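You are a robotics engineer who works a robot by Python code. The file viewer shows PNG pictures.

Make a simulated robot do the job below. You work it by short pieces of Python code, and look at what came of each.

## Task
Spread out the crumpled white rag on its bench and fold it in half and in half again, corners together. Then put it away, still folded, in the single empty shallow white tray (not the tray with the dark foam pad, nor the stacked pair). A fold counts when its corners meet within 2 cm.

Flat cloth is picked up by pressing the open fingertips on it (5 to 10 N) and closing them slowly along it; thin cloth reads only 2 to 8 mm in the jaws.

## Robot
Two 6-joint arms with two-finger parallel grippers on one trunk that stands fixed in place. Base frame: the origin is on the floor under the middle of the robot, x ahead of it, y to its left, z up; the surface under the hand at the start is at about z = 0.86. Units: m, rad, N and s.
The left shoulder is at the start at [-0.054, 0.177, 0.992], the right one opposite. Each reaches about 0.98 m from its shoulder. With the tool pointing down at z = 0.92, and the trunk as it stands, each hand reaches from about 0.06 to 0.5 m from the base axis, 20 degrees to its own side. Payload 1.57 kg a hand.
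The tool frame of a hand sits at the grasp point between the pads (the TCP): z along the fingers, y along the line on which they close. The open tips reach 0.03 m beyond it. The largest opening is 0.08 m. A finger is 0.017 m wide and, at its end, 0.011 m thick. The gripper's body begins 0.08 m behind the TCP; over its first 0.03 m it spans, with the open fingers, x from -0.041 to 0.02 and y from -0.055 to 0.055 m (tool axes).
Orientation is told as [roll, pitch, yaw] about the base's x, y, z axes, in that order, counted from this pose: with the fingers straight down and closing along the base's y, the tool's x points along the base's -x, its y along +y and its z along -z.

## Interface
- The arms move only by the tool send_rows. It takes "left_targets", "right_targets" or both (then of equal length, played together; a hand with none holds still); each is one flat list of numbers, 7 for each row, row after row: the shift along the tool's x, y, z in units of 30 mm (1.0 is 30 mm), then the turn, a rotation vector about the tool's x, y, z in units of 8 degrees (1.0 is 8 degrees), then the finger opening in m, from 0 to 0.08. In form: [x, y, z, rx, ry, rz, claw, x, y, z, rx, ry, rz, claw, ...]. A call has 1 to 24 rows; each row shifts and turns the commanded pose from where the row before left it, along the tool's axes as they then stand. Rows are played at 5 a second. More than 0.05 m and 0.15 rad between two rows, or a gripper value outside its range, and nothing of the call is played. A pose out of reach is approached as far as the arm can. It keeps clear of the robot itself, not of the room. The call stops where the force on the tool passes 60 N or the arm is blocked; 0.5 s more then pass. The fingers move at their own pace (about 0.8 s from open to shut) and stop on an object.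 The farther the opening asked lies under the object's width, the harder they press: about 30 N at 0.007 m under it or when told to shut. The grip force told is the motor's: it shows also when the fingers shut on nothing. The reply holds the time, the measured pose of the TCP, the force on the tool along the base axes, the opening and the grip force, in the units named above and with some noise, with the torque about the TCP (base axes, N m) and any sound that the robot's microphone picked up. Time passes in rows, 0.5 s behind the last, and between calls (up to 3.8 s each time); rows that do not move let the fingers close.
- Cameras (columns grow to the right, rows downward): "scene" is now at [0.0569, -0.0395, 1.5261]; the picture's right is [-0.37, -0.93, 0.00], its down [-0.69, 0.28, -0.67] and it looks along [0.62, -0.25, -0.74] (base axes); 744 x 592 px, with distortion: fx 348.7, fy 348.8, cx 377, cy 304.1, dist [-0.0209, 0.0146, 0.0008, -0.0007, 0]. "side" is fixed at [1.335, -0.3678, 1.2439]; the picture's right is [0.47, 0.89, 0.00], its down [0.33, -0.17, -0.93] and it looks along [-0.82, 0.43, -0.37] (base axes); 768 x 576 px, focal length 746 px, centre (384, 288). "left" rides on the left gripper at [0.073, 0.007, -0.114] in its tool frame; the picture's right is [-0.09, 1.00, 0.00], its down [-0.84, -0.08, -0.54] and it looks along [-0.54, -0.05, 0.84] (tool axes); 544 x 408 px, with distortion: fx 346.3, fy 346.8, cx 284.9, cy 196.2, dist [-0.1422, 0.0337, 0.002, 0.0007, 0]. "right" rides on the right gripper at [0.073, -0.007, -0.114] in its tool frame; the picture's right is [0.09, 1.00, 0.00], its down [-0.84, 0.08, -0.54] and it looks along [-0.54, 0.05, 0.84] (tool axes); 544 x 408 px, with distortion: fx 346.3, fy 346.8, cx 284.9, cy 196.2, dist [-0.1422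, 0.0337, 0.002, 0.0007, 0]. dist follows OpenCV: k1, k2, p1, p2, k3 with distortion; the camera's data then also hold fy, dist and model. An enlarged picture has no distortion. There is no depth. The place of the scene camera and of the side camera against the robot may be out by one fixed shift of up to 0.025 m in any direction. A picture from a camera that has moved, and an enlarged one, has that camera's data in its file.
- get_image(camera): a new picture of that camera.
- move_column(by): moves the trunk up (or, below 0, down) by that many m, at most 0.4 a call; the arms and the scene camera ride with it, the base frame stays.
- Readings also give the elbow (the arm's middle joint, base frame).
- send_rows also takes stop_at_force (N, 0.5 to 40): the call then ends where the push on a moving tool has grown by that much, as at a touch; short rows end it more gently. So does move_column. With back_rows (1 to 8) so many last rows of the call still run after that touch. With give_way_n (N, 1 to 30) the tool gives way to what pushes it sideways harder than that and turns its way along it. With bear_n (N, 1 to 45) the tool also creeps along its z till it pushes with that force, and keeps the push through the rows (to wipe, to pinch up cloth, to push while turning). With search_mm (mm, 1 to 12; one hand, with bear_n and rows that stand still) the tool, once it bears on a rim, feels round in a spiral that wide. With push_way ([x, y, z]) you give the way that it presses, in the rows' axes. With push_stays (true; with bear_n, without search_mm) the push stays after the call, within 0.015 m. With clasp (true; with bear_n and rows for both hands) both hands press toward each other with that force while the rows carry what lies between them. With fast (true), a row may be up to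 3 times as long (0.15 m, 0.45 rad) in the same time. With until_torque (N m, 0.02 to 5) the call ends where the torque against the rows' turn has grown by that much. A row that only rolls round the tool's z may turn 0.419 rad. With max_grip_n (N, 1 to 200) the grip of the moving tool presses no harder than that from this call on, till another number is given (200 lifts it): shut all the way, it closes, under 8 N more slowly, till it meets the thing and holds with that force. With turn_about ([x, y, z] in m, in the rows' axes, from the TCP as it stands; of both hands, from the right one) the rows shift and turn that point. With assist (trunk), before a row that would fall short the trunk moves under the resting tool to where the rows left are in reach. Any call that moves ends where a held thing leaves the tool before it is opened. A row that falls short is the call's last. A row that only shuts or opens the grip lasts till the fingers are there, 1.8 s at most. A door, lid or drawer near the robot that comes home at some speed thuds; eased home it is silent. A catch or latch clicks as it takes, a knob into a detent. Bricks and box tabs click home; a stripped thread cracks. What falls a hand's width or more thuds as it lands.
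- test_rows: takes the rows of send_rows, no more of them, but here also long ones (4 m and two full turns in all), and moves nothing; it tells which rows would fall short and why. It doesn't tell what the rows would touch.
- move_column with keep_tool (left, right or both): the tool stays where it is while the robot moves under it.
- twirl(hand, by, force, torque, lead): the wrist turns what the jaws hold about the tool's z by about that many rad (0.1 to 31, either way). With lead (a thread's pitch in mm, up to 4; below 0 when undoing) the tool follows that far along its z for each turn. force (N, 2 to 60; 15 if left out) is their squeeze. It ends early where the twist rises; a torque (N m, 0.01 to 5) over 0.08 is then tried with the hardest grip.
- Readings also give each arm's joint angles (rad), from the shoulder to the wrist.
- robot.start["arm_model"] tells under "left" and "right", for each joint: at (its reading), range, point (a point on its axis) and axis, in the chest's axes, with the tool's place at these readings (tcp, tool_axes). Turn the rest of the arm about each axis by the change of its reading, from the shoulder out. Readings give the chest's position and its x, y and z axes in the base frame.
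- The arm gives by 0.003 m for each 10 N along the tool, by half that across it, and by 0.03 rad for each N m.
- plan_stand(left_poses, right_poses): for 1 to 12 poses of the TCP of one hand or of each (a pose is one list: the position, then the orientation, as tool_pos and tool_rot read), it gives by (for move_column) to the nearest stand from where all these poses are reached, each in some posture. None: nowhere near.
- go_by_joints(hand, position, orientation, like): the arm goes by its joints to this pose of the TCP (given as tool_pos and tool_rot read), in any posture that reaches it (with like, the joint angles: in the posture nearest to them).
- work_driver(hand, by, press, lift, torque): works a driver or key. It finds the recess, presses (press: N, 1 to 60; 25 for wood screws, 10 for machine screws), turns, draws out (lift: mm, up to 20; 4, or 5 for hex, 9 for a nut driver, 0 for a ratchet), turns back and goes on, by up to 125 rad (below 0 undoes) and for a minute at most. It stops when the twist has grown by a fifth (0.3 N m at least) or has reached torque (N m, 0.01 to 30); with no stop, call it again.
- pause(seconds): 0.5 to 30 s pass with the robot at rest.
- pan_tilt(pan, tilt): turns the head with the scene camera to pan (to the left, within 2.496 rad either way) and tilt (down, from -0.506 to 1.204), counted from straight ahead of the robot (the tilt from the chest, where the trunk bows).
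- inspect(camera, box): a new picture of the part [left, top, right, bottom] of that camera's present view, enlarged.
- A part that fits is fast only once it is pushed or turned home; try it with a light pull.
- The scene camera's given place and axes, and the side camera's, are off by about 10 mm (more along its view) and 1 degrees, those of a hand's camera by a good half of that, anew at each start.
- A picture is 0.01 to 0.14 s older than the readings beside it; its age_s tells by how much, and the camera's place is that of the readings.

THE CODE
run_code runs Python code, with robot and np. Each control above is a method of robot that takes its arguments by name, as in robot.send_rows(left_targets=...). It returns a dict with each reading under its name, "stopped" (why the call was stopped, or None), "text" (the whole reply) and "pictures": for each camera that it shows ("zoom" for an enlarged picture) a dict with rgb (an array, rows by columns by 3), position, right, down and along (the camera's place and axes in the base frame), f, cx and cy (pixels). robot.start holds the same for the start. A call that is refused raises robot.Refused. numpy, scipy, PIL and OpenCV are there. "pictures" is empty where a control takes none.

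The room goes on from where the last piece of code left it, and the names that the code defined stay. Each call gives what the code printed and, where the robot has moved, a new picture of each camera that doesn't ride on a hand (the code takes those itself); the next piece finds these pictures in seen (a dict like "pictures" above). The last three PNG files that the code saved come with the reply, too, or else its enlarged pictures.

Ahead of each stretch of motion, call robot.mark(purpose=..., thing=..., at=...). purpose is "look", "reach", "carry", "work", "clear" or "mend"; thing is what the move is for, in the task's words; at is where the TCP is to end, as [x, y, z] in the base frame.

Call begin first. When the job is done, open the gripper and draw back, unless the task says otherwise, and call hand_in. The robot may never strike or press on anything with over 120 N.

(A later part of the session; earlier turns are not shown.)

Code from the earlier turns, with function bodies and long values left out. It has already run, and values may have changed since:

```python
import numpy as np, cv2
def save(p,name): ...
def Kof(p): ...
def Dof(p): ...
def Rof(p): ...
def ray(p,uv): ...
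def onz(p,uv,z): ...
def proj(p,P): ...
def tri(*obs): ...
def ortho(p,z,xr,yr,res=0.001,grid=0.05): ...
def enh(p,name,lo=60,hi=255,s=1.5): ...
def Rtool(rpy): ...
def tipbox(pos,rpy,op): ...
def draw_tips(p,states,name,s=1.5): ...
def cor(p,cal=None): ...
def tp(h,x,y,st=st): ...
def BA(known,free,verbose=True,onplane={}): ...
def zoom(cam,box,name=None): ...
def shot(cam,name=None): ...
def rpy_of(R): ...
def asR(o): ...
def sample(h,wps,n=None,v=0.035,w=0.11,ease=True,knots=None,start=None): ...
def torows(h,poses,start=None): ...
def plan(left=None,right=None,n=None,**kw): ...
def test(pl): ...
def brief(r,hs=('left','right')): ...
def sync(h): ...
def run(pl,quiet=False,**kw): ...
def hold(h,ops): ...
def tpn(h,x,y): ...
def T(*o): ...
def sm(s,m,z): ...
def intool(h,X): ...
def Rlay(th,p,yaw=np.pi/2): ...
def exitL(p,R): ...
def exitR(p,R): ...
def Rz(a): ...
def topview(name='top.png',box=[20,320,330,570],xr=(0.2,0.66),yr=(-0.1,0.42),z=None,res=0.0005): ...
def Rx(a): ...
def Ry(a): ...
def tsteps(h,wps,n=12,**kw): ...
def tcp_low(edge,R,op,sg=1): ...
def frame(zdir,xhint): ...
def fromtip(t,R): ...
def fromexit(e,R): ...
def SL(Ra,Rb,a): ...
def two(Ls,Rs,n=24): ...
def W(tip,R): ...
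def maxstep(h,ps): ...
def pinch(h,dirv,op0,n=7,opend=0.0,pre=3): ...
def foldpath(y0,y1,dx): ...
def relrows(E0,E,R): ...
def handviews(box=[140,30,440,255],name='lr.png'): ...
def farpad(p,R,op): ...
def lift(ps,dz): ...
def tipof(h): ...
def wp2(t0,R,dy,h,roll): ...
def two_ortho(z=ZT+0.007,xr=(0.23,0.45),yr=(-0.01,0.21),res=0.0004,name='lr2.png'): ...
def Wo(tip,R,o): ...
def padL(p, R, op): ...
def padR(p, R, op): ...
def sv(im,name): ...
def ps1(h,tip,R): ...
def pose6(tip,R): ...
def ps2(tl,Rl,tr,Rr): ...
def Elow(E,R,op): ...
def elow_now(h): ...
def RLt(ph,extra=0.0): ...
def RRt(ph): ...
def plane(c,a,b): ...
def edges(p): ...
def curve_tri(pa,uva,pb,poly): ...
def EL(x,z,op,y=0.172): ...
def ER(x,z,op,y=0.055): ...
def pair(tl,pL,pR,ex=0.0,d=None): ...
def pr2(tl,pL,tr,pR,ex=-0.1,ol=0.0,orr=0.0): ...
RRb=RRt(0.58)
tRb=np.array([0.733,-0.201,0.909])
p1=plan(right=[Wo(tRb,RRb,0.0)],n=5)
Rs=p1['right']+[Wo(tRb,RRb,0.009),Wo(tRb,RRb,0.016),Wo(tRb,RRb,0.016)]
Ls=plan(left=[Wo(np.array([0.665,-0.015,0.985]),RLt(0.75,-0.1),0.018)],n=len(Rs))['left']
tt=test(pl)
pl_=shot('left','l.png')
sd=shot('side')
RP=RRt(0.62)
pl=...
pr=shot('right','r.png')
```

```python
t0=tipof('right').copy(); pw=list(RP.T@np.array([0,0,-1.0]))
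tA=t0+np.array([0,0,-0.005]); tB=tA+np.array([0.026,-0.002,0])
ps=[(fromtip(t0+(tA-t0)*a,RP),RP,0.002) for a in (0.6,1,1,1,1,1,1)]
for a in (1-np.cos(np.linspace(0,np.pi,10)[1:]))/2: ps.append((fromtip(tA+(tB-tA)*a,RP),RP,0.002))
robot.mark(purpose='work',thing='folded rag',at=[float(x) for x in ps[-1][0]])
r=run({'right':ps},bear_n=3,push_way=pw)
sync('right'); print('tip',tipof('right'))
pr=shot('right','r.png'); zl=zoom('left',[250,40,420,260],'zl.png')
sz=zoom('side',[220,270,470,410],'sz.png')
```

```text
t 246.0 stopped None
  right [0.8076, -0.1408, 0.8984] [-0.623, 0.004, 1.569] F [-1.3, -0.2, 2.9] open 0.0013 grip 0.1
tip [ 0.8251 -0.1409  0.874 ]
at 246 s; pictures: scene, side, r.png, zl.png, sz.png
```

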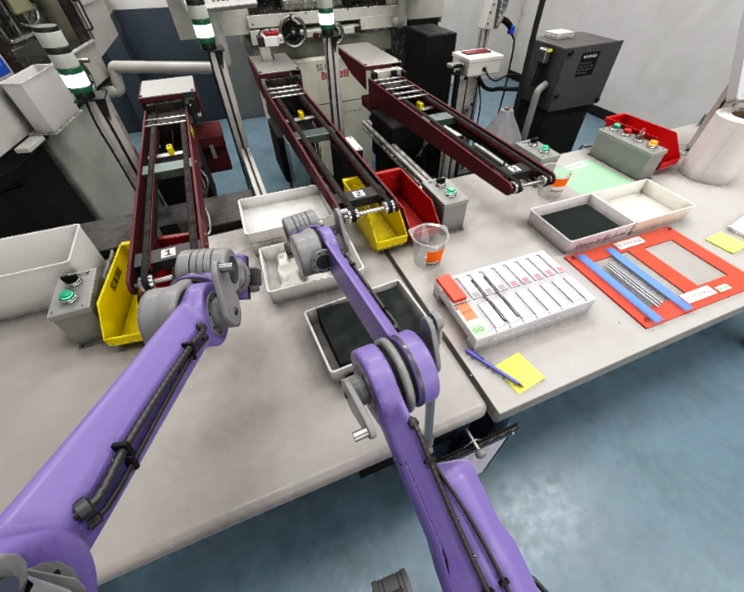

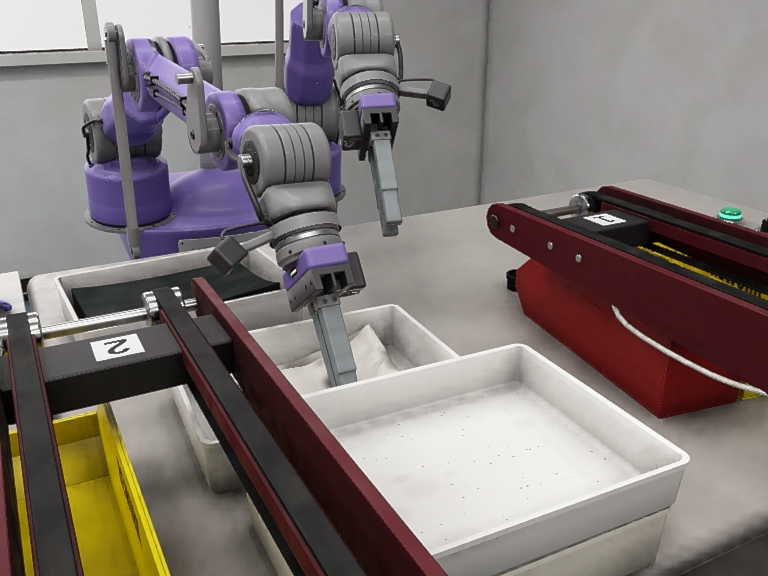

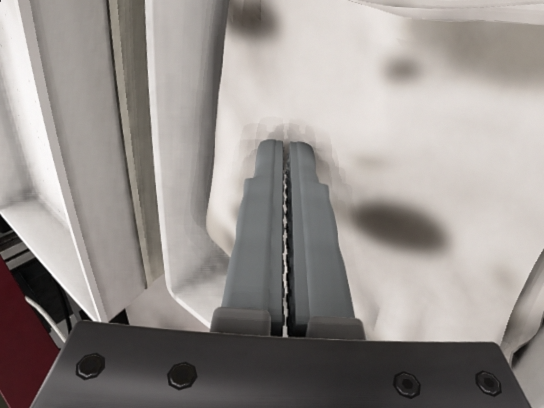

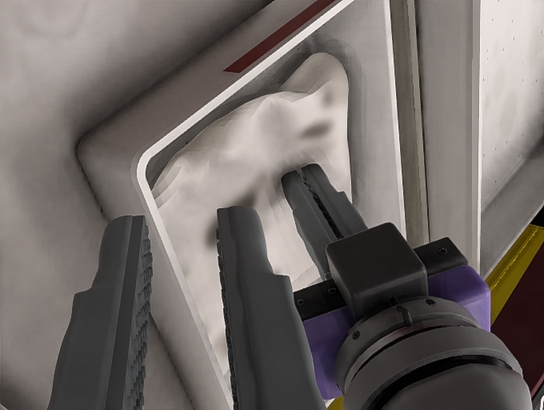

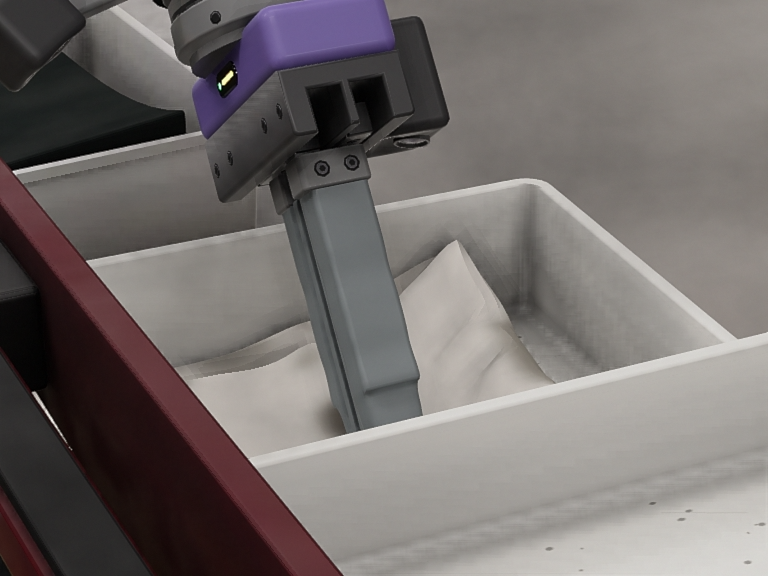

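```python
print('BL',T((pr,(211,238)),(zl,(330,54))))
zr=zoom('right',[130,0,290,320],'zr.png')
for z in (0.864,0.872,0.88): print(z,[np.round(onz(pr,uv,z),4) for uv in [(228,5),(218,110),(206,220)]])
print('wall rim', [np.round(onz(pr,uv,0.913),4) for uv in [(153,20),(160,170),(172,285)]])
sc=zoom('scene',[250,225,370,310],'sc.png')
for z in (0.90,0.895,0.89): print(onz(cor(sz),(457,240),z))
```

```text
BL (array([ 0.8622, -0.0781,  0.8837]), [array([ 5.1, -0.5]), array([ 5.3, -1.8])])
0.864 [array([ 0.8746, -0.2027,  0.864 ]), array([ 0.8804, -0.1485,  0.864 ]), array([ 0.8927, -0.0671,  0.864 ])]
0.872 [array([ 0.8669, -0.2033,  0.872 ]), array([ 0.8724, -0.1524,  0.872 ]), array([ 0.8838, -0.076 ,  0.872 ])]
0.88 [array([ 0.8592, -0.2039,  0.88  ]), array([ 0.8643, -0.1563,  0.88  ]), array([ 0.875 , -0.0849,  0.88  ])]
wall rim [array([ 0.8652, -0.1985,  0.913 ]), array([ 0.8685, -0.1345,  0.913 ]), array([ 0.8702, -0.0581,  0.913 ])]
[ 0.708  -0.0679  0.9   ]
[ 0.6985 -0.0632  0.895 ]
[ 0.689  -0.0585  0.89  ]
at 246 s; pictures: zr.png, sc.png
```

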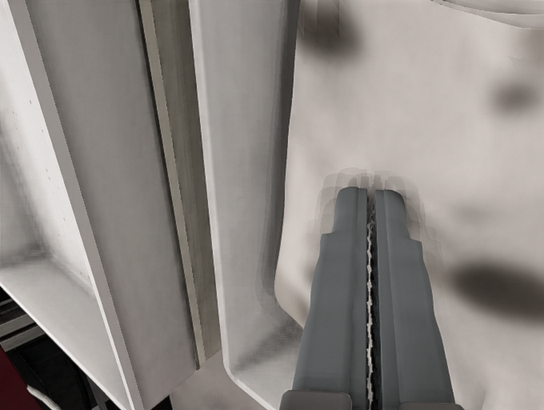

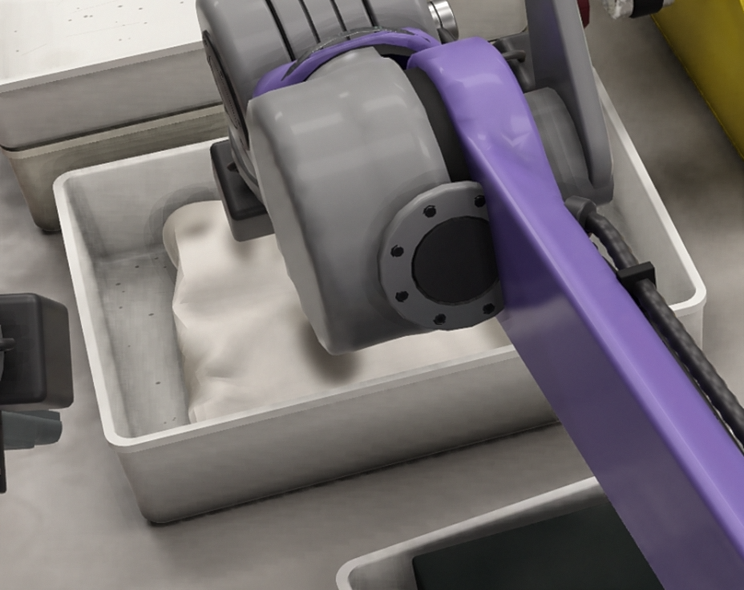

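```python
t0=tipof('right').copy(); RQ=RRt(0.5)
pl=plan(right=[Wo(t0+np.array([-0.001,0,0.018]),RP,0.002),Wo(np.array([0.805,-0.158,0.93]),RRt(0.57),0.002),Wo(np.array([0.78,-0.182,0.96]),RQ,0.002)],n=10)
print(maxstep('right',pl['right'])); tt=test(pl); print(tt)
assert 'every row is in reach' in str(tt)
robot.mark(purpose='clear',thing='folded rag',at=[float(x) for x in pl['right'][-1][0]])
r=run(pl)
pr=shot('right','r.png')
zl=zoom('left',[250,40,420,260],'zl.png')
sz=zoom('side',[220,270,470,410],'sz.png')
```

```text
(0.014, 0.02)
every row is in reach
t 248.3 stopped None
  right [0.7652, -0.1808, 0.9855] [-0.5, 0.0, 1.568] F [0.3, 0.5, 0.1] open 0.0016 grip 0.1
at 248 s; pictures: scene, side, r.png, zl.png, sz.png
```

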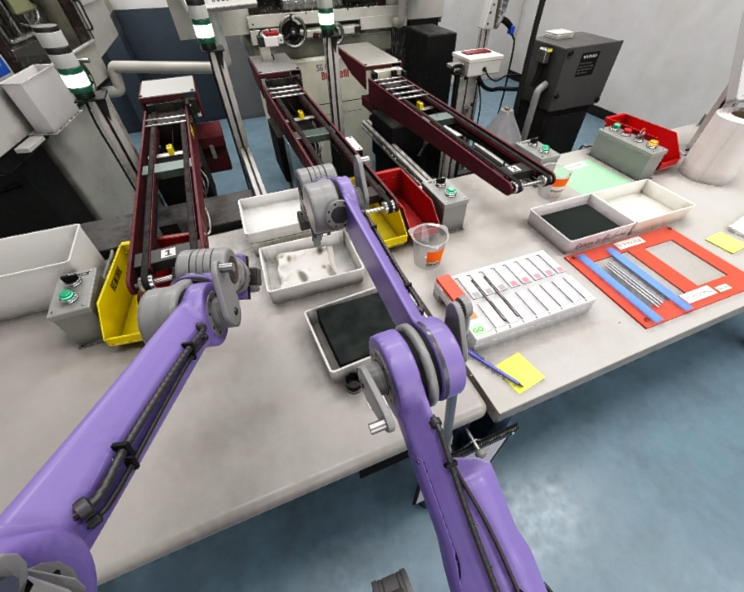

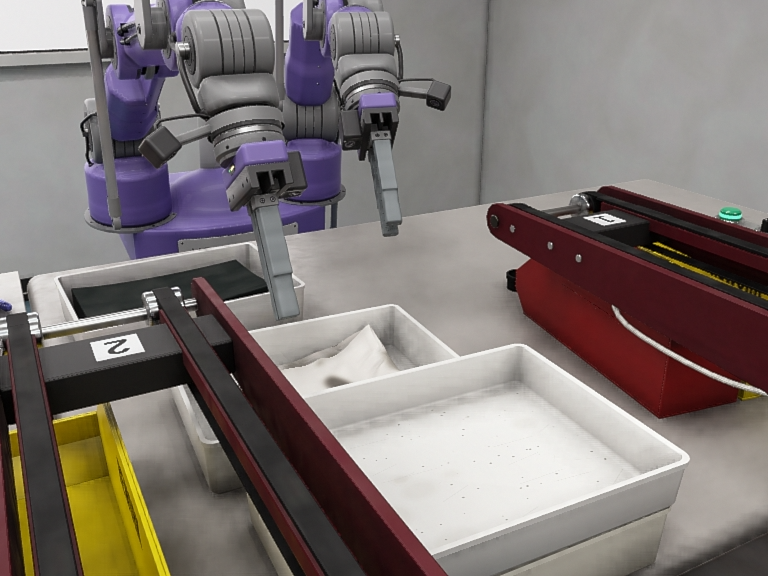

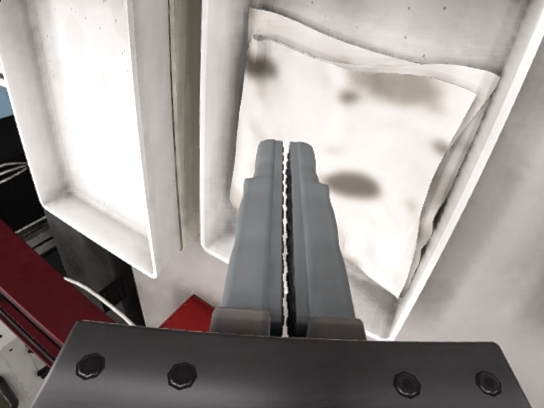

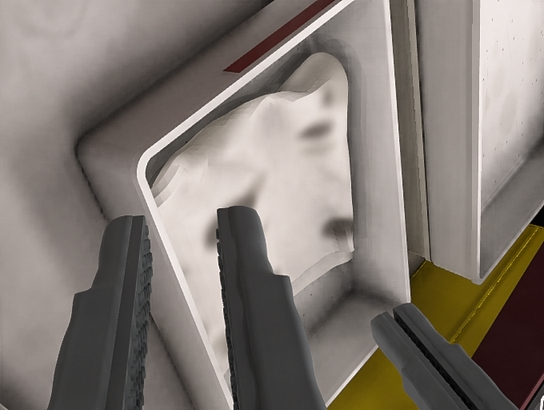

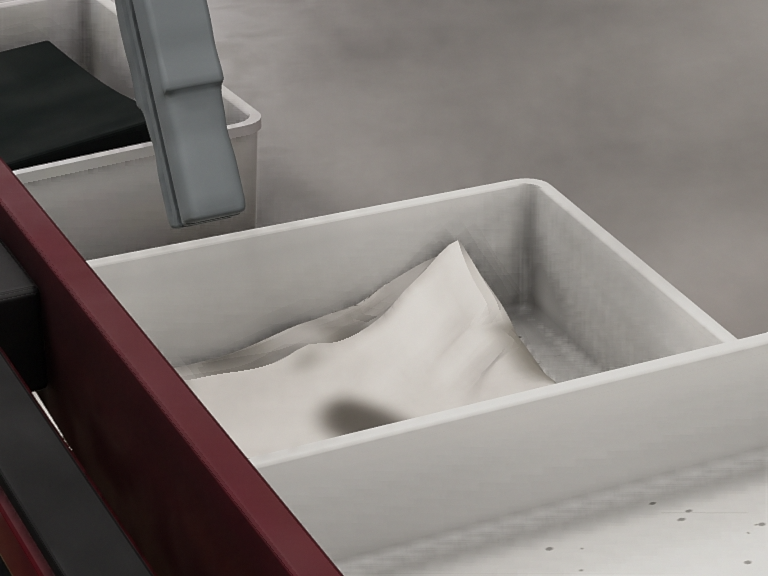

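```python
zc=zoom('right',[440,45,530,113],'zc.png')
zf=zoom('right',[225,0,315,68],'zf.png')
zn=zoom('right',[330,100,530,320],'zn.png')
print(pr['position'])
```

```text
[ 0.7172 -0.2544  1.0897]
at 248 s; pictures: zc.png, zf.png, zn.png
```

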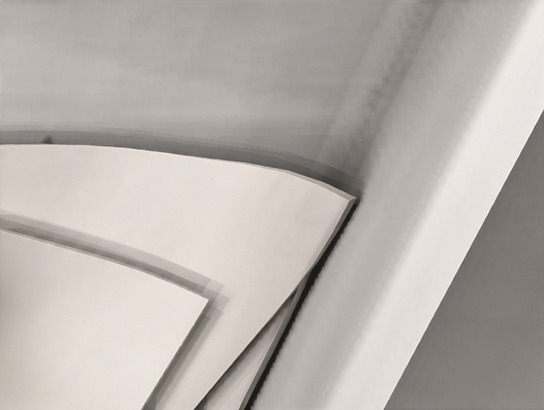

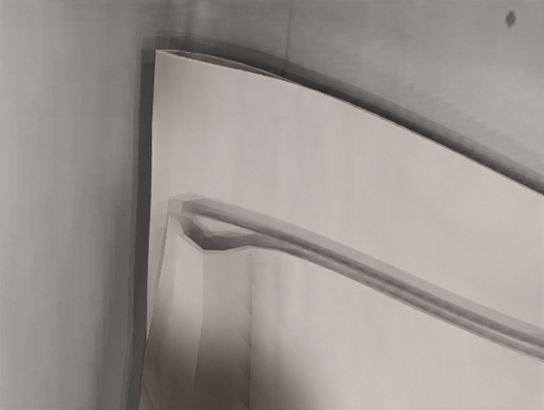

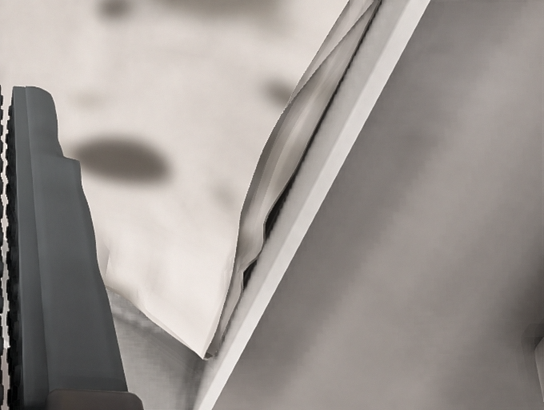

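```python
for z in (0.866,0.87,0.874,0.878,0.882):
    print(z,'L3',np.round(onz(zc,(355,200),z),4),'L4',np.round(onz(zc,(208,299),z),4),'bot',np.round(onz(zc,(243,409),z),4),np.round(onz(zc,(305,280),z),4))
print('rim',onz(zc,(532,10),0.913),onz(zc,(330,405),0.913))
print('Flow',T((zf,(157,50)),(zl,(354,261))),'Ftop',T((zf,(175,215)),(zl,(353,250))))
sc=zoom('scene',[285,235,365,300],'sc.png')
zl2=zoom('left',[335,160,395,220],'zl2.png')
enh(zc,'zce.png',120,235,1)
```

```text
0.866 L3 [ 0.698  -0.2241  0.866 ] L4 [ 0.7076 -0.2117  0.866 ] bot [ 0.7   -0.201  0.866] [ 0.6994 -0.2155  0.866 ]
0.87 L3 [ 0.6984 -0.2246  0.87  ] L4 [ 0.7078 -0.2124  0.87  ] bot [ 0.7003 -0.2019  0.87  ] [ 0.6997 -0.2162  0.87  ]
0.874 L3 [ 0.6987 -0.2251  0.874 ] L4 [ 0.708  -0.2132  0.874 ] bot [ 0.7006 -0.2029  0.874 ] [ 0.7    -0.2169  0.874 ]
0.878 L3 [ 0.6991 -0.2257  0.878 ] L4 [ 0.7081 -0.214   0.878 ] bot [ 0.7009 -0.2038  0.878 ] [ 0.7003 -0.2176  0.878 ]
0.882 L3 [ 0.6994 -0.2262  0.882 ] L4 [ 0.7083 -0.2147  0.882 ] bot [ 0.7012 -0.2048  0.882 ] [ 0.7007 -0.2182  0.882 ]
rim [ 0.6961 -0.2457  0.913 ] [ 0.6974 -0.2141  0.913 ]
Flow (array([ 0.8569, -0.2387,  0.8761]), [array([17.8, -3.7]), array([ 2.7, -1.6])]) Ftop (array([ 0.8513, -0.2216,  0.8808]), [array([10.6, -2.3]), array([ 1.7, -1. ])])
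at 248 s; pictures: sc.png, zl2.png, zce.png
```

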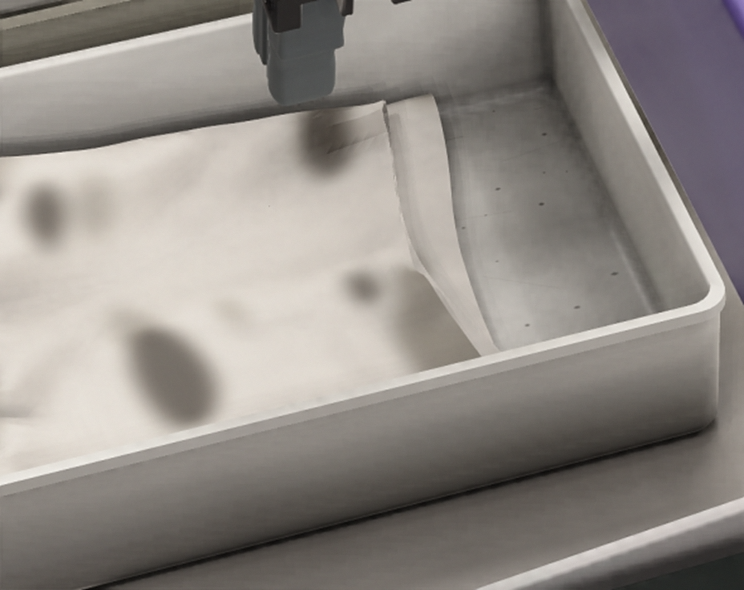

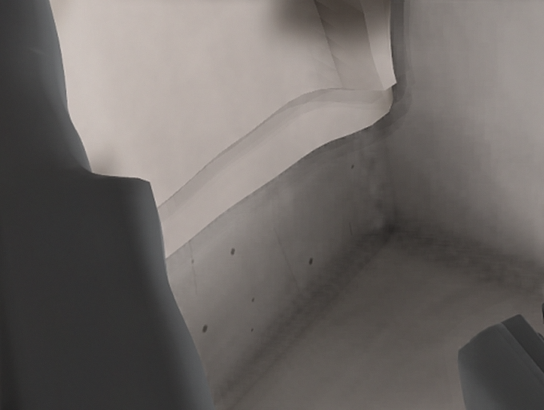

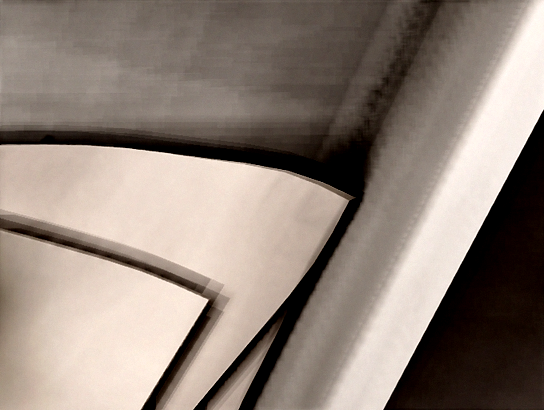

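```python
scf=zoom('scene',[320,238,344,257],'scf.png')
zlf=zoom('left',[360,165,390,188],'zlf.png')
zf2=zoom('right',[240,2,290,52],'zf2.png')
```

```text
at 248 s; pictures: scf.png, zlf.png, zf2.png
```

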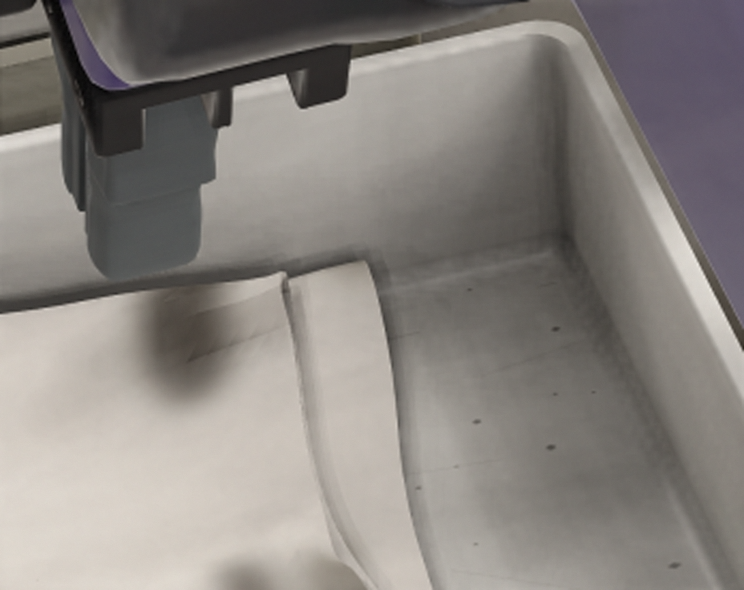

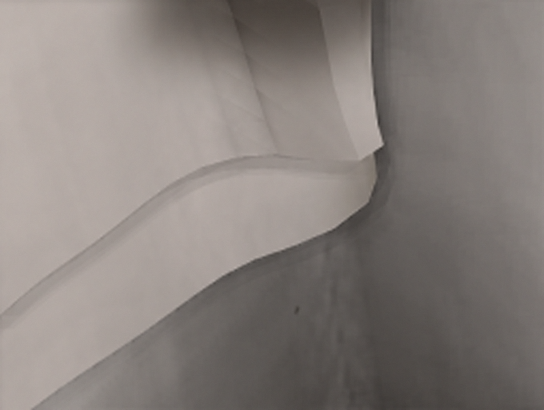

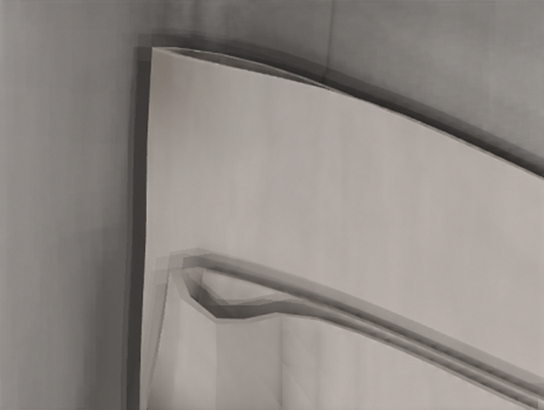

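```python
a=T((zf2,(153,47)),(scf,(366,261))); print('low',a)
a2=T((zf2,(153,47)),(zlf,(374,195))); print('low L',a2)
b=T((zf2,(170,270)),(scf,(285,273))); print('top far',b)
b2=T((zf2,(170,270)),(zlf,(382,146))); print('top far L',b2)
c=T((zf2,(217,322)),(zlf,(358,161))); print('top ridge L',c)
print(np.linalg.norm(a[0]-b[0]),np.linalg.norm(a2[0]-b2[0]),np.linalg.norm(a2[0]-c[0]))
for z1,z2 in [(0.870,0.876),(0.870,0.880),(0.872,0.882),(0.868,0.882)]:
    p=onz(zf2,(153,47),z1); q=onz(zf2,(170,270),z2); q2=onz(zf2,(217,322),z2); print(z1,z2,np.round(p,4),np.round(q,4),round(np.linalg.norm(p-q),4),round(np.linalg.norm(p-q2),4))
```

```text
low (array([ 0.8651, -0.2382,  0.8666]), [array([ 6.1, -8.2]), array([-4.2, -1.7])])
low L (array([ 0.8597, -0.2384,  0.8729]), [array([17.5, -3.7]), array([14.6, -9. ])])
top far (array([ 0.8569, -0.2207,  0.8751]), [array([ 5.1, -5.7]), array([-3.1, -1.6])])
top far L (array([ 0.8518, -0.2216,  0.8815]), [array([14.1, -3.1]), array([12.5, -7.6])])
top ridge L (array([ 0.846 , -0.2182,  0.8829]), [array([10.9, -2.5]), array([ 9.7, -6. ])])
0.02104445832135459 0.02041909303922741 0.026323056531965212
0.87 0.876 [ 0.864  -0.2381  0.87  ] [ 0.8574 -0.2209  0.876 ] 0.0193 0.0247
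0.87 0.88 [ 0.864  -0.2381  0.87  ] [ 0.8548 -0.2215  0.88  ] 0.0214 0.0266
0.872 0.882 [ 0.8626 -0.2382  0.872 ] [ 0.8535 -0.2219  0.882 ] 0.0213 0.0265
0.868 0.882 [ 0.8653 -0.2379  0.868 ] [ 0.8535 -0.2219  0.882 ] 0.0244 0.0295
at 248 s; pictures: none, as the robot has not moved
```

```python
sz=zoom('side',[220,270,470,410])
zn2=zoom('right',[350,220,470,320],'zn2.png')
print('near loop apex',T((sz,(457,240)),(pr,(399,297))))
scz=zoom('scene',[255,235,345,305],'sc.png')
sdz=zoom('side',[150,260,400,450],'sdz.png')
```

```text
near loop apex (array([ 0.7071, -0.0683,  0.8987]), [array([-2.3,  2.7]), array([-0.5,  1.4])])
at 248 s; pictures: zn2.png, sc.png, sdz.png
```

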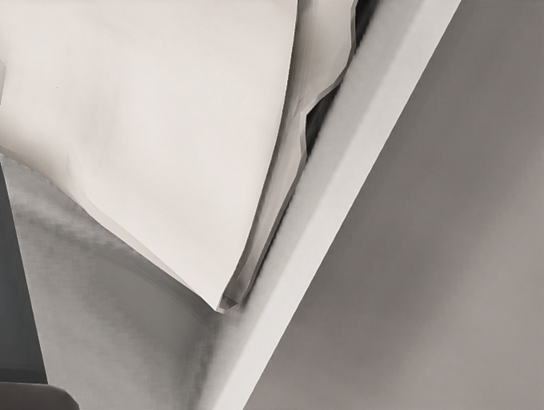

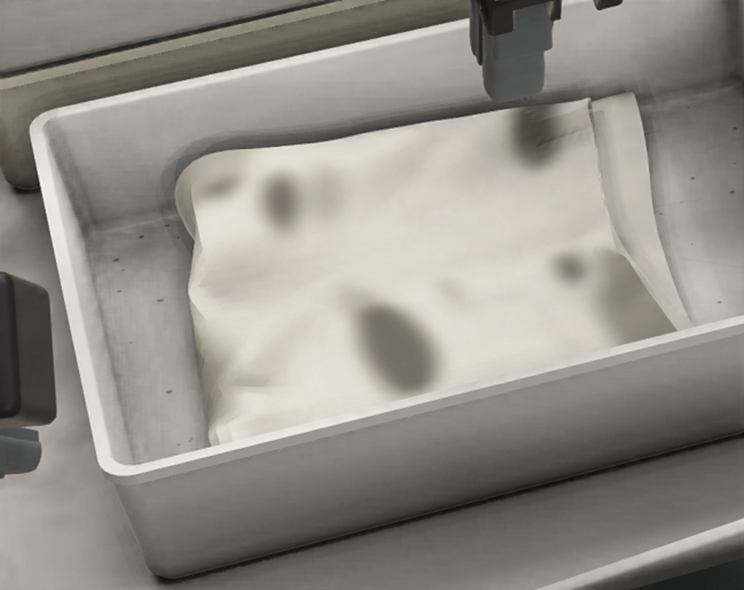

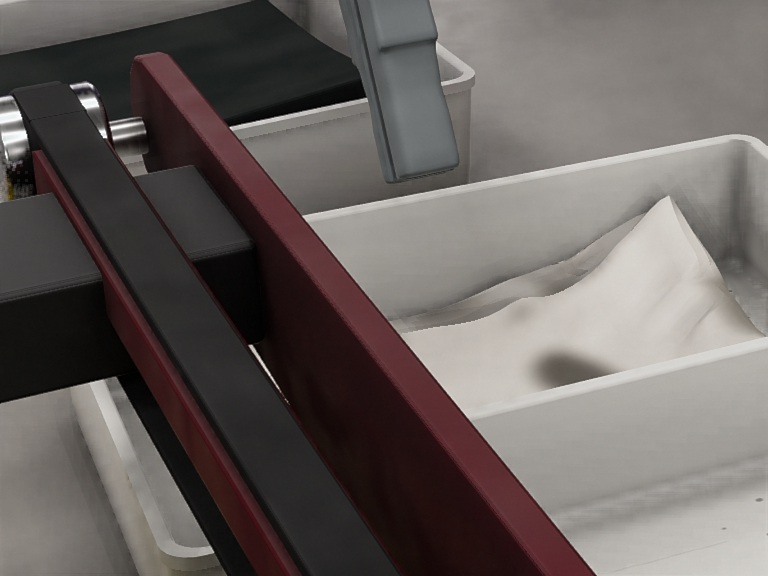

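```python
def RLy(p,yaw): return Rz(yaw)@Rlay(p,0,-np.pi/2)
def RRy(p,yaw): return Rz(yaw)@Rlay(p,0,np.pi/2)
for p,yaw in [(0.3,-0.5),(0.35,-0.8),(0.4,-1.0),(0.45,-1.0)]:
    R=RLy(p,yaw)
    ps=plan(left=[Wo(np.array([0.725,-0.075,0.94]),R,0.002),Wo(np.array([0.735,-0.086,0.905]),R,0.002),Wo(np.array([0.740,-0.086,0.870]),R,0.002)],n=20)
    print('L',p,yaw,str(test(ps))[:200])
for p,yaw in [(0.7,-0.3),(0.75,-0.3),(0.8,-0.3),(0.8,-0.45),(0.85,-0.45),(0.9,-0.6)]:
    R=RRy(p,yaw); tp=np.array([0.854,-0.215,0.872])
    ps=plan(right=[Wo(np.array([0.82,-0.2,0.93]),R,0.002),Wo(tp+[0,0,0.02],R,0.002),Wo(tp,R,0.002)],n=20)
    tcp=fromtip(tp,R)
    print('R',p,yaw,str(test(ps))[:120],'cam',np.round(tcp+R@np.array([0.073,-0.007,-0.114]),3),'rail',np.round(tcp+R@np.array([0.02,-0.055,-0.08]),3),np.round(tcp+R@np.array([0.02,0.055,-0.08]),3),np.round(tcp+R@np.array([0.02,0.055,-0.11]),3))
print(RRy(0.75,-0.3))
```

```text
L 0.3 -0.5 left hand would fall short: row 13, 14 (row 13: the arm is stretched; short by 0.008 m and 0.035 rad; the last pose is in reach with the trunk moved by 0.05 m; with assist the robot looks for a place 
L 0.35 -0.8 left hand would fall short: row 14, 15 (row 14: the arm is stretched; short by 0.008 m and 0.052 rad; the last pose is in reach with the trunk moved by 0.05 m; with assist the robot looks for a place 
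L 0.4 -1.0 left hand would fall short: row 15, 16 (row 15: the arm is stretched; short by 0.009 m and 0.052 rad; the last pose is in reach with the trunk moved by 0.05 m; with assist the robot looks for a place 
L 0.45 -1.0 left hand would fall short: row 15, 18 (row 15: the arm is stretched; short by 0.005 m and 0.017 rad; the last pose is in reach with the trunk moved by 0.05 m; with assist the robot looks for a place 
R 0.7 -0.3 right hand would fall short: row 16 (row 16: the arm is stretched; short by 0.005 m and 0.0 rad; another posture of the  cam [ 0.749 -0.259  0.987] rail [ 0.821 -0.226  0.992] [ 0.74  -0.201  0.921] [ 0.722 -0.195  0.944]
R 0.75 -0.3 every row is in reach cam [ 0.744 -0.257  0.982] rail [ 0.815 -0.224  0.99 ] [ 0.738 -0.2    0.915] [ 0.718 -0.194  0.937]
R 0.8 -0.3 every row is in reach cam [ 0.738 -0.256  0.977] rail [ 0.809 -0.222  0.988] [ 0.736 -0.199  0.909] [ 0.716 -0.193  0.93 ]
R 0.8 -0.45 every row is in reach cam [ 0.734 -0.238  0.977] rail [ 0.809 -0.215  0.988] [ 0.74  -0.182  0.909] [ 0.72  -0.173  0.93 ]
R 0.85 -0.45 every row is in reach cam [ 0.729 -0.236  0.972] rail [ 0.804 -0.213  0.986] [ 0.738 -0.181  0.903] [ 0.718 -0.171  0.923]
R 0.9 -0.6 every row is in reach cam [ 0.723 -0.214  0.967] rail [ 0.8   -0.202  0.983] [ 0.743 -0.164  0.897] [ 0.724 -0.15   0.916]
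[[-0.2955 -0.699   0.6512]
 [-0.9553  0.2162 -0.2014]
 [-0.     -0.6816 -0.7317]]
at 248 s; pictures: scene, side
```

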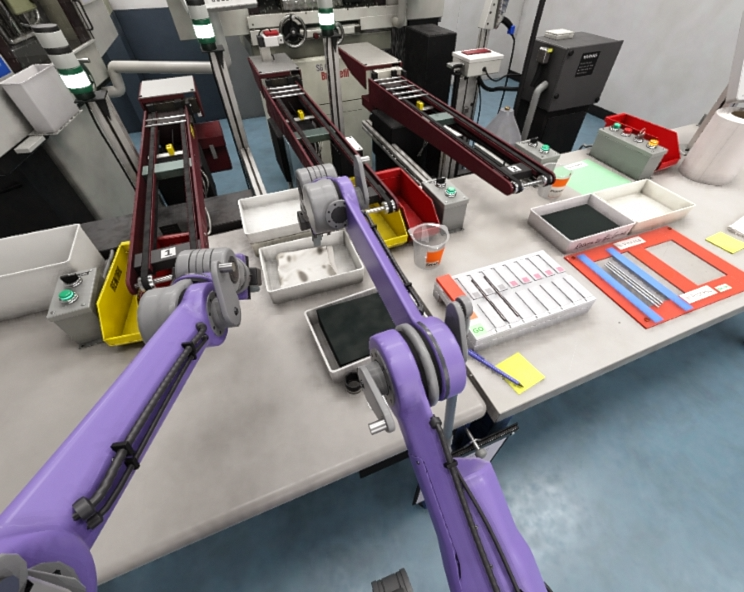

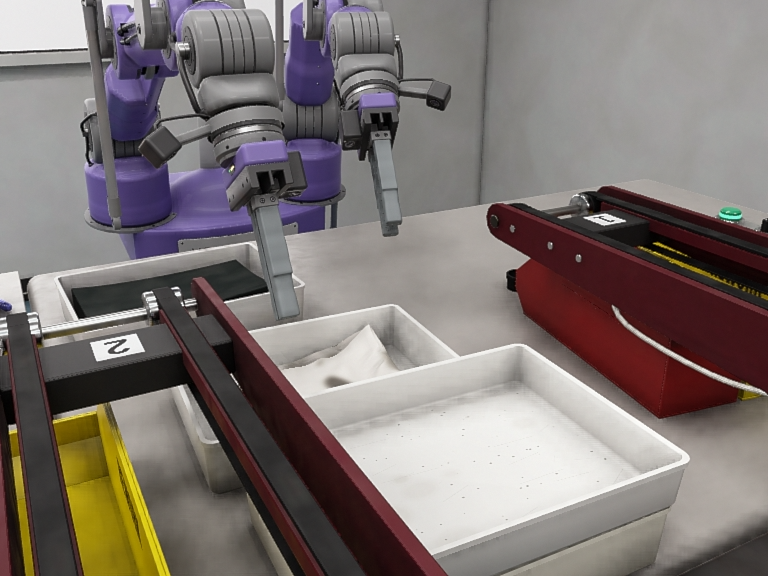

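```python
RF=RRy(0.79,-0.42)
pl=plan(right=[Wo(np.array([0.822,-0.198,0.925]),SL(RQ,RF,0.85),0.002),Wo(np.array([0.846,-0.211,0.900]),RF,0.002),Wo(np.array([0.849,-0.2125,0.893]),RF,0.002)],n=11,knots=[6.,3.,1.5])
print(maxstep('right',pl['right'])); tt=test(pl); print(tt)
assert 'every row is in reach' in str(tt)
robot.mark(purpose='reach',thing='folded rag',at=[float(x) for x in pl['right'][-1][0]])
r=run(pl)
print(tpn('right',0,0))
pr=shot('right','r.png'); zr=zoom('right',[210,50,370,170],'zr.png')
sz=zoom('side',[130,150,430,375],'sz.png')
```

```text
(0.015, 0.081)
every row is in reach
t 250.9 stopped None
  right [0.8294, -0.2043, 0.9138] [-0.788, 0.006, 1.155] F [0.6, 0.6, -0.8] open 0.0016 grip 0.1
[ 0.8488 -0.213   0.8926]
at 251 s; pictures: scene, side, r.png, zr.png, sz.png
```

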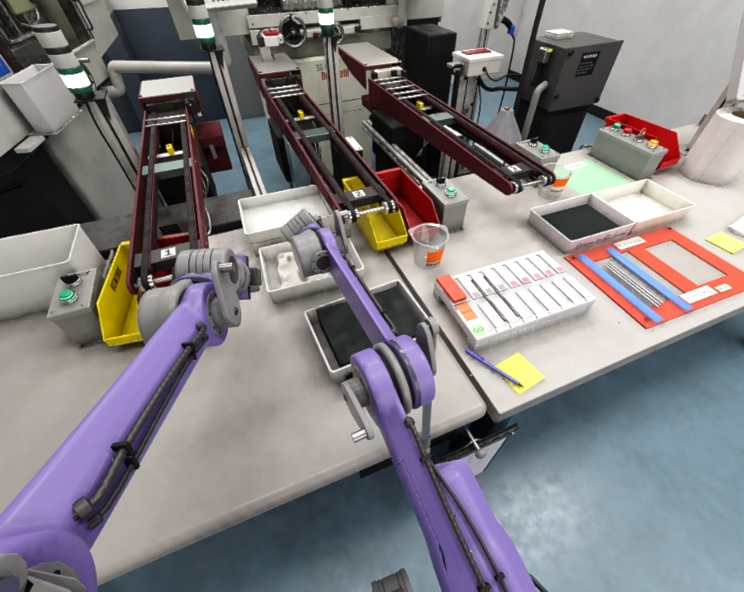

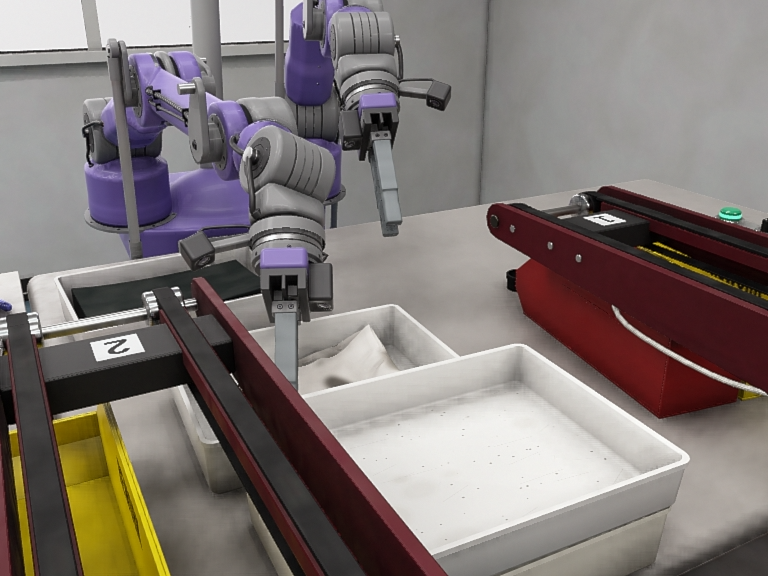

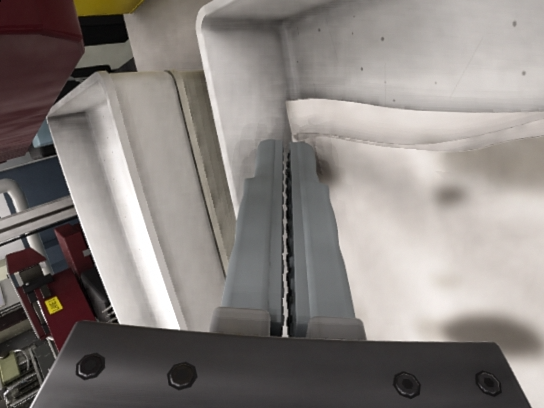

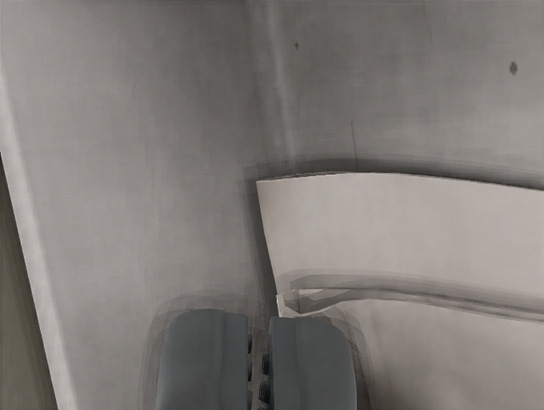

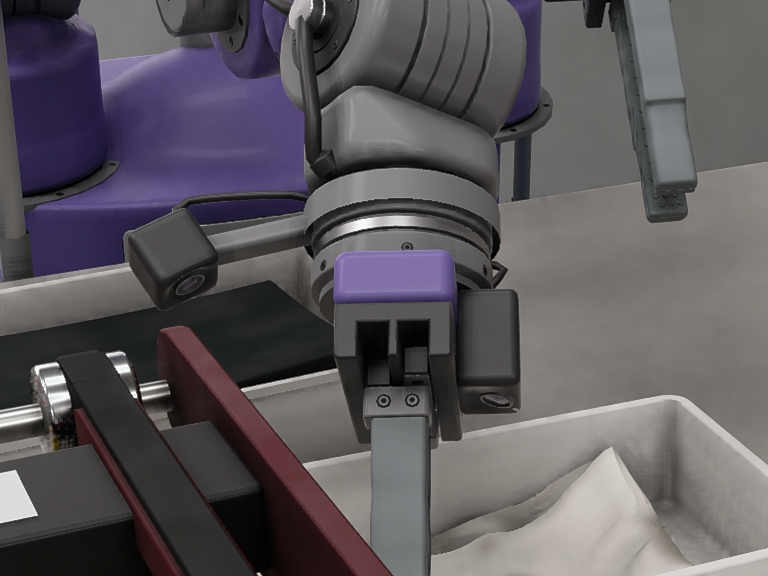

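```python
a=T((zf2,(153,47)),(zr,(257,181))); b=T((zf2,(170,270)),(zr,(276,294))); print(a,b,np.linalg.norm(a[0]-b[0]),a[0]-b[0])
print('spot',T((zf,(510,18)),(zr,(514,68))))
for uv in [(247,10),(258,100),(266,150)]: print(np.round(onz(zr,uv,0.868),4))
for uv in [(2,150),(30,290),(62,405)]: print('rim',np.round(onz(zr,(uv[0]+12,uv[1]),0.913),4))
```

```text
(array([ 0.8593, -0.2378,  0.8764]), [array([-1.2,  4.2]), array([ 0.2, -2.4])]) (array([ 0.8508, -0.2215,  0.8853]), [array([-0.5,  3.2]), array([-0.1, -1.9])]) 0.02042235510762476 [ 0.0085 -0.0163 -0.0089]
spot (array([ 0.8178, -0.2453,  0.8671]), [array([-2.6,  4.4]), array([ 1.4, -4.1])])
[ 0.8636 -0.2638  0.868 ]
[ 0.8648 -0.2507  0.868 ]
[ 0.8651 -0.2431  0.868 ]
rim [ 0.8665 -0.249   0.913 ]
rim [ 0.8681 -0.2304  0.913 ]
rim [ 0.8672 -0.2139  0.913 ]
at 251 s; pictures: none, as the robot has not moved
```

```python
t0=tipof('right').copy(); pw=list(RF.T@np.array([0,0,-1.0]))
tB=t0+np.array([0.004,-0.003,-0.004])
ps=[(fromtip(t0+(tB-t0)*a,RF),RF,0.002) for a in (0.25,0.5,0.75,1,1,1,1,1,1,1,1,1)]
robot.mark(purpose='work',thing='folded rag',at=[float(x) for x in ps[-1][0]-np.array([0,0,0.014])])
r=run({'right':ps},bear_n=8,push_way=pw)
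sync('right'); print('tip',tipof('right'))
pr=shot('right','r.png'); zr2=zoom('right',[210,50,370,170],'zr.png')
```

```text
t 253.5 stopped None
  right [0.8327, -0.2078, 0.8958] [-0.794, 0.005, 1.148] F [-0.2, 0.2, 8.5] open 0.001 grip 0.2
tip [ 0.8522 -0.2167  0.8748]
at 254 s; pictures: scene, side, r.png, zr.png
```

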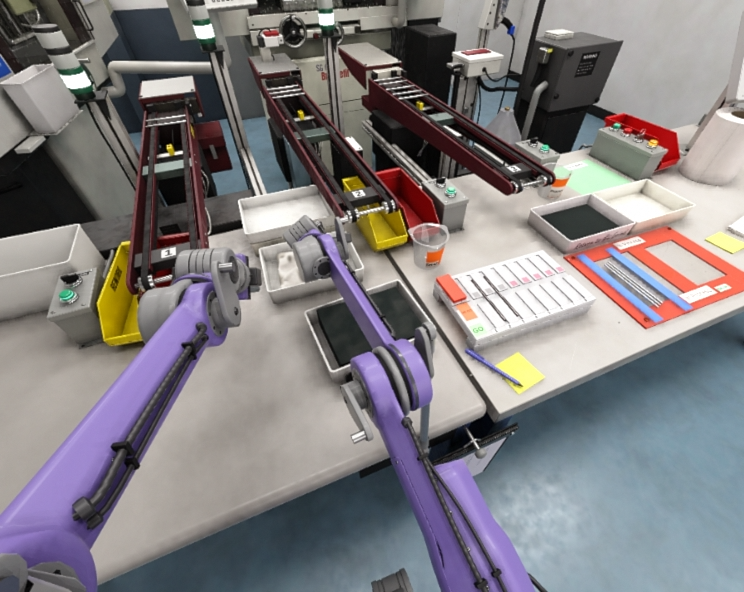

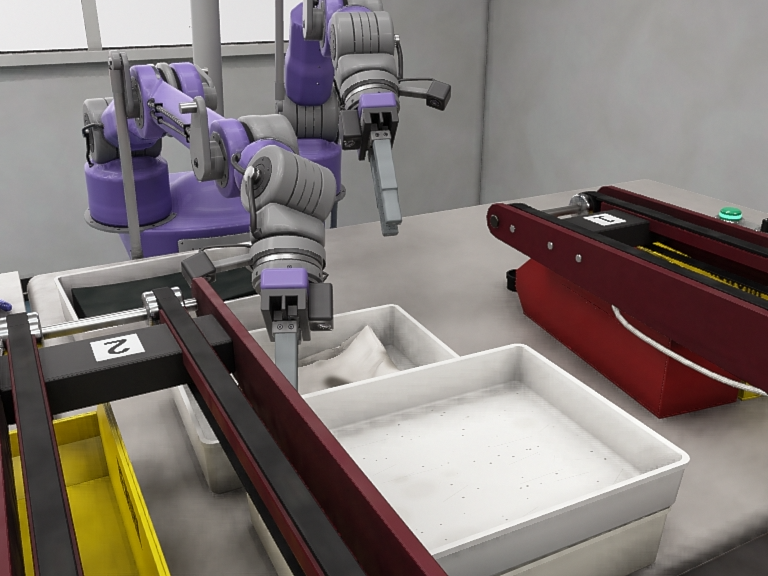

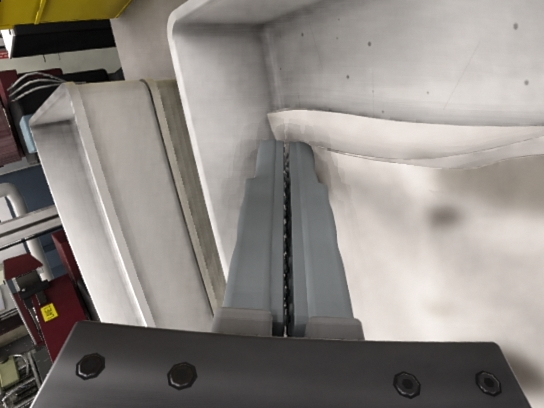

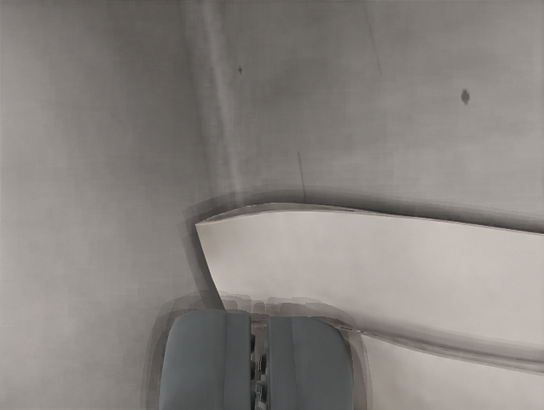

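```python
t0=tipof('right').copy()
pl=plan(right=[Wo(t0+np.array([-0.001,0,0.012]),RF,0.002),Wo(np.array([0.842,-0.205,0.903]),RF,0.002)],n=6)
robot.mark(purpose='clear',thing='folded rag',at=[float(x) for x in pl['right'][-1][0]])
r=run(pl)
pr=shot('right','r.png'); zr3=zoom('right',[235,55,355,145],'zr.png')
zlf2=zoom('left',[345,150,405,195],'zlf.png')
```

```text
t 255.1 stopped None
  right [0.8226, -0.1977, 0.9205] [-0.786, -0.003, 1.155] F [0.4, 0.5, 1.1] open 0.0017 grip 0.2
at 255 s; pictures: scene, side, r.png, zr.png, zlf.png
```

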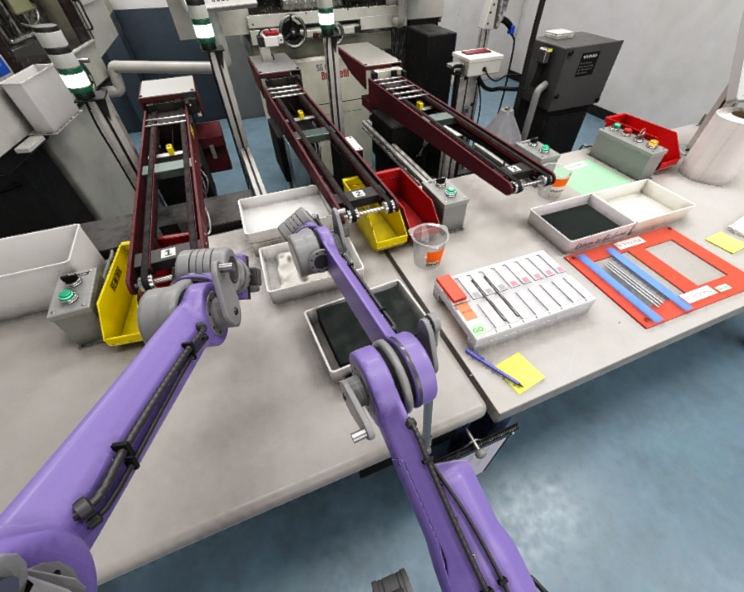

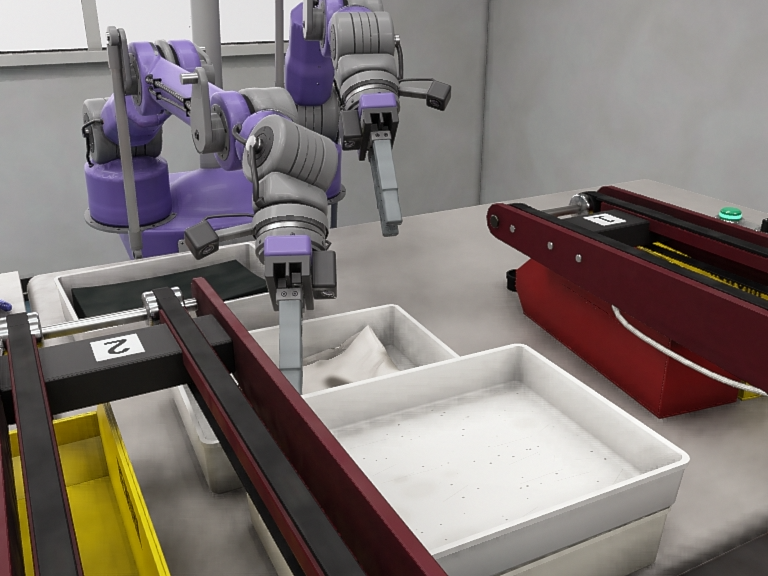

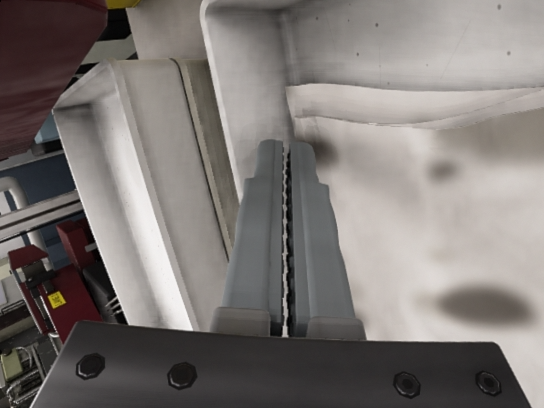

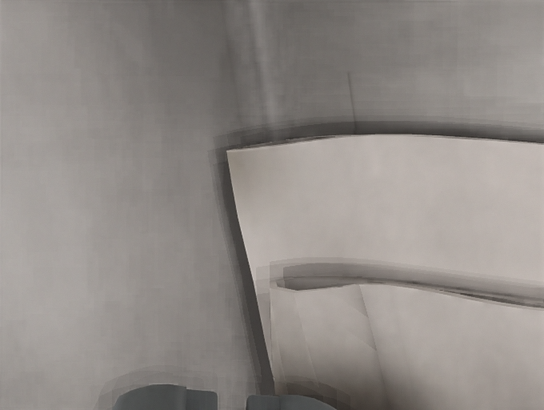

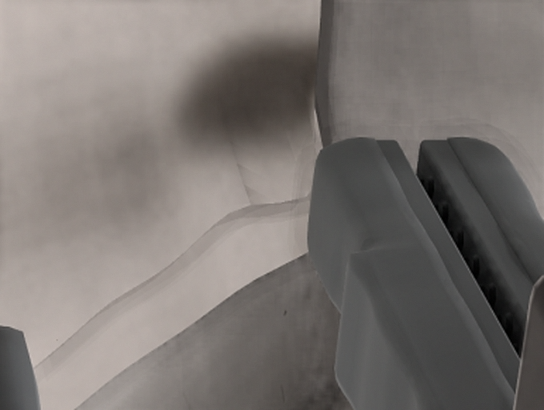

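```python
for z1,z2 in [(0.8764,0.8853),(0.8764,0.882),(0.8764,0.880),(0.875,0.879)]:
    p=onz(zr3,(227,151),z1); q=onz(zr3,(271,288),z2); print(z1,z2,np.round(p,4),np.round(q,4),round(np.linalg.norm(p-q),4))
print('crease mark',T((zr3,(360,285)),(zlf2,(254,204))), 'before',T((zf2,(278,314)),(zlf,(278,155))))
for p in (0.2,0.25,0.3):
    R=RRy(p,0.0)
    ps=plan(left=[Wo(np.array([0.60,0.08,1.0]),RLt(0.7,-0.05),0.03)],right=[Wo(np.array([0.79,-0.15,0.93]),SL(RF,R,0.5),0.002),Wo(np.array([0.735,-0.084,0.915]),R,0.002),Wo(np.array([0.738,-0.083,0.870]),R,0.002)],n=24)
    print(p,str(test(ps))[:200])
```

```text
0.8764 0.8853 [ 0.8593 -0.2387  0.8764] [ 0.8476 -0.223   0.8853] 0.0216
0.8764 0.882 [ 0.8593 -0.2387  0.8764] [ 0.8509 -0.2227  0.882 ] 0.019
0.8764 0.88 [ 0.8593 -0.2387  0.8764] [ 0.8529 -0.2225  0.88  ] 0.0178
0.875 0.879 [ 0.8608 -0.2388  0.875 ] [ 0.8539 -0.2225  0.879 ] 0.0182
crease mark (array([ 0.8444, -0.2195,  0.8718]), [array([ 9.2, -2.8]), array([ 7.7, -2.8])]) before (array([ 0.8441, -0.2186,  0.8753]), [array([12.2, -2.7]), array([10.7, -6.9])])
0.2 right hand would fall short: row 18 (row 18: the arm is stretched; short by 0.006 m and 0.035 rad; the last pose is in reach with the trunk moved by 0.05 m; with assist the robot looks for a place fro
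0.25 every row is in reach
0.3 every row is in reach
at 255 s; pictures: scene, side
```

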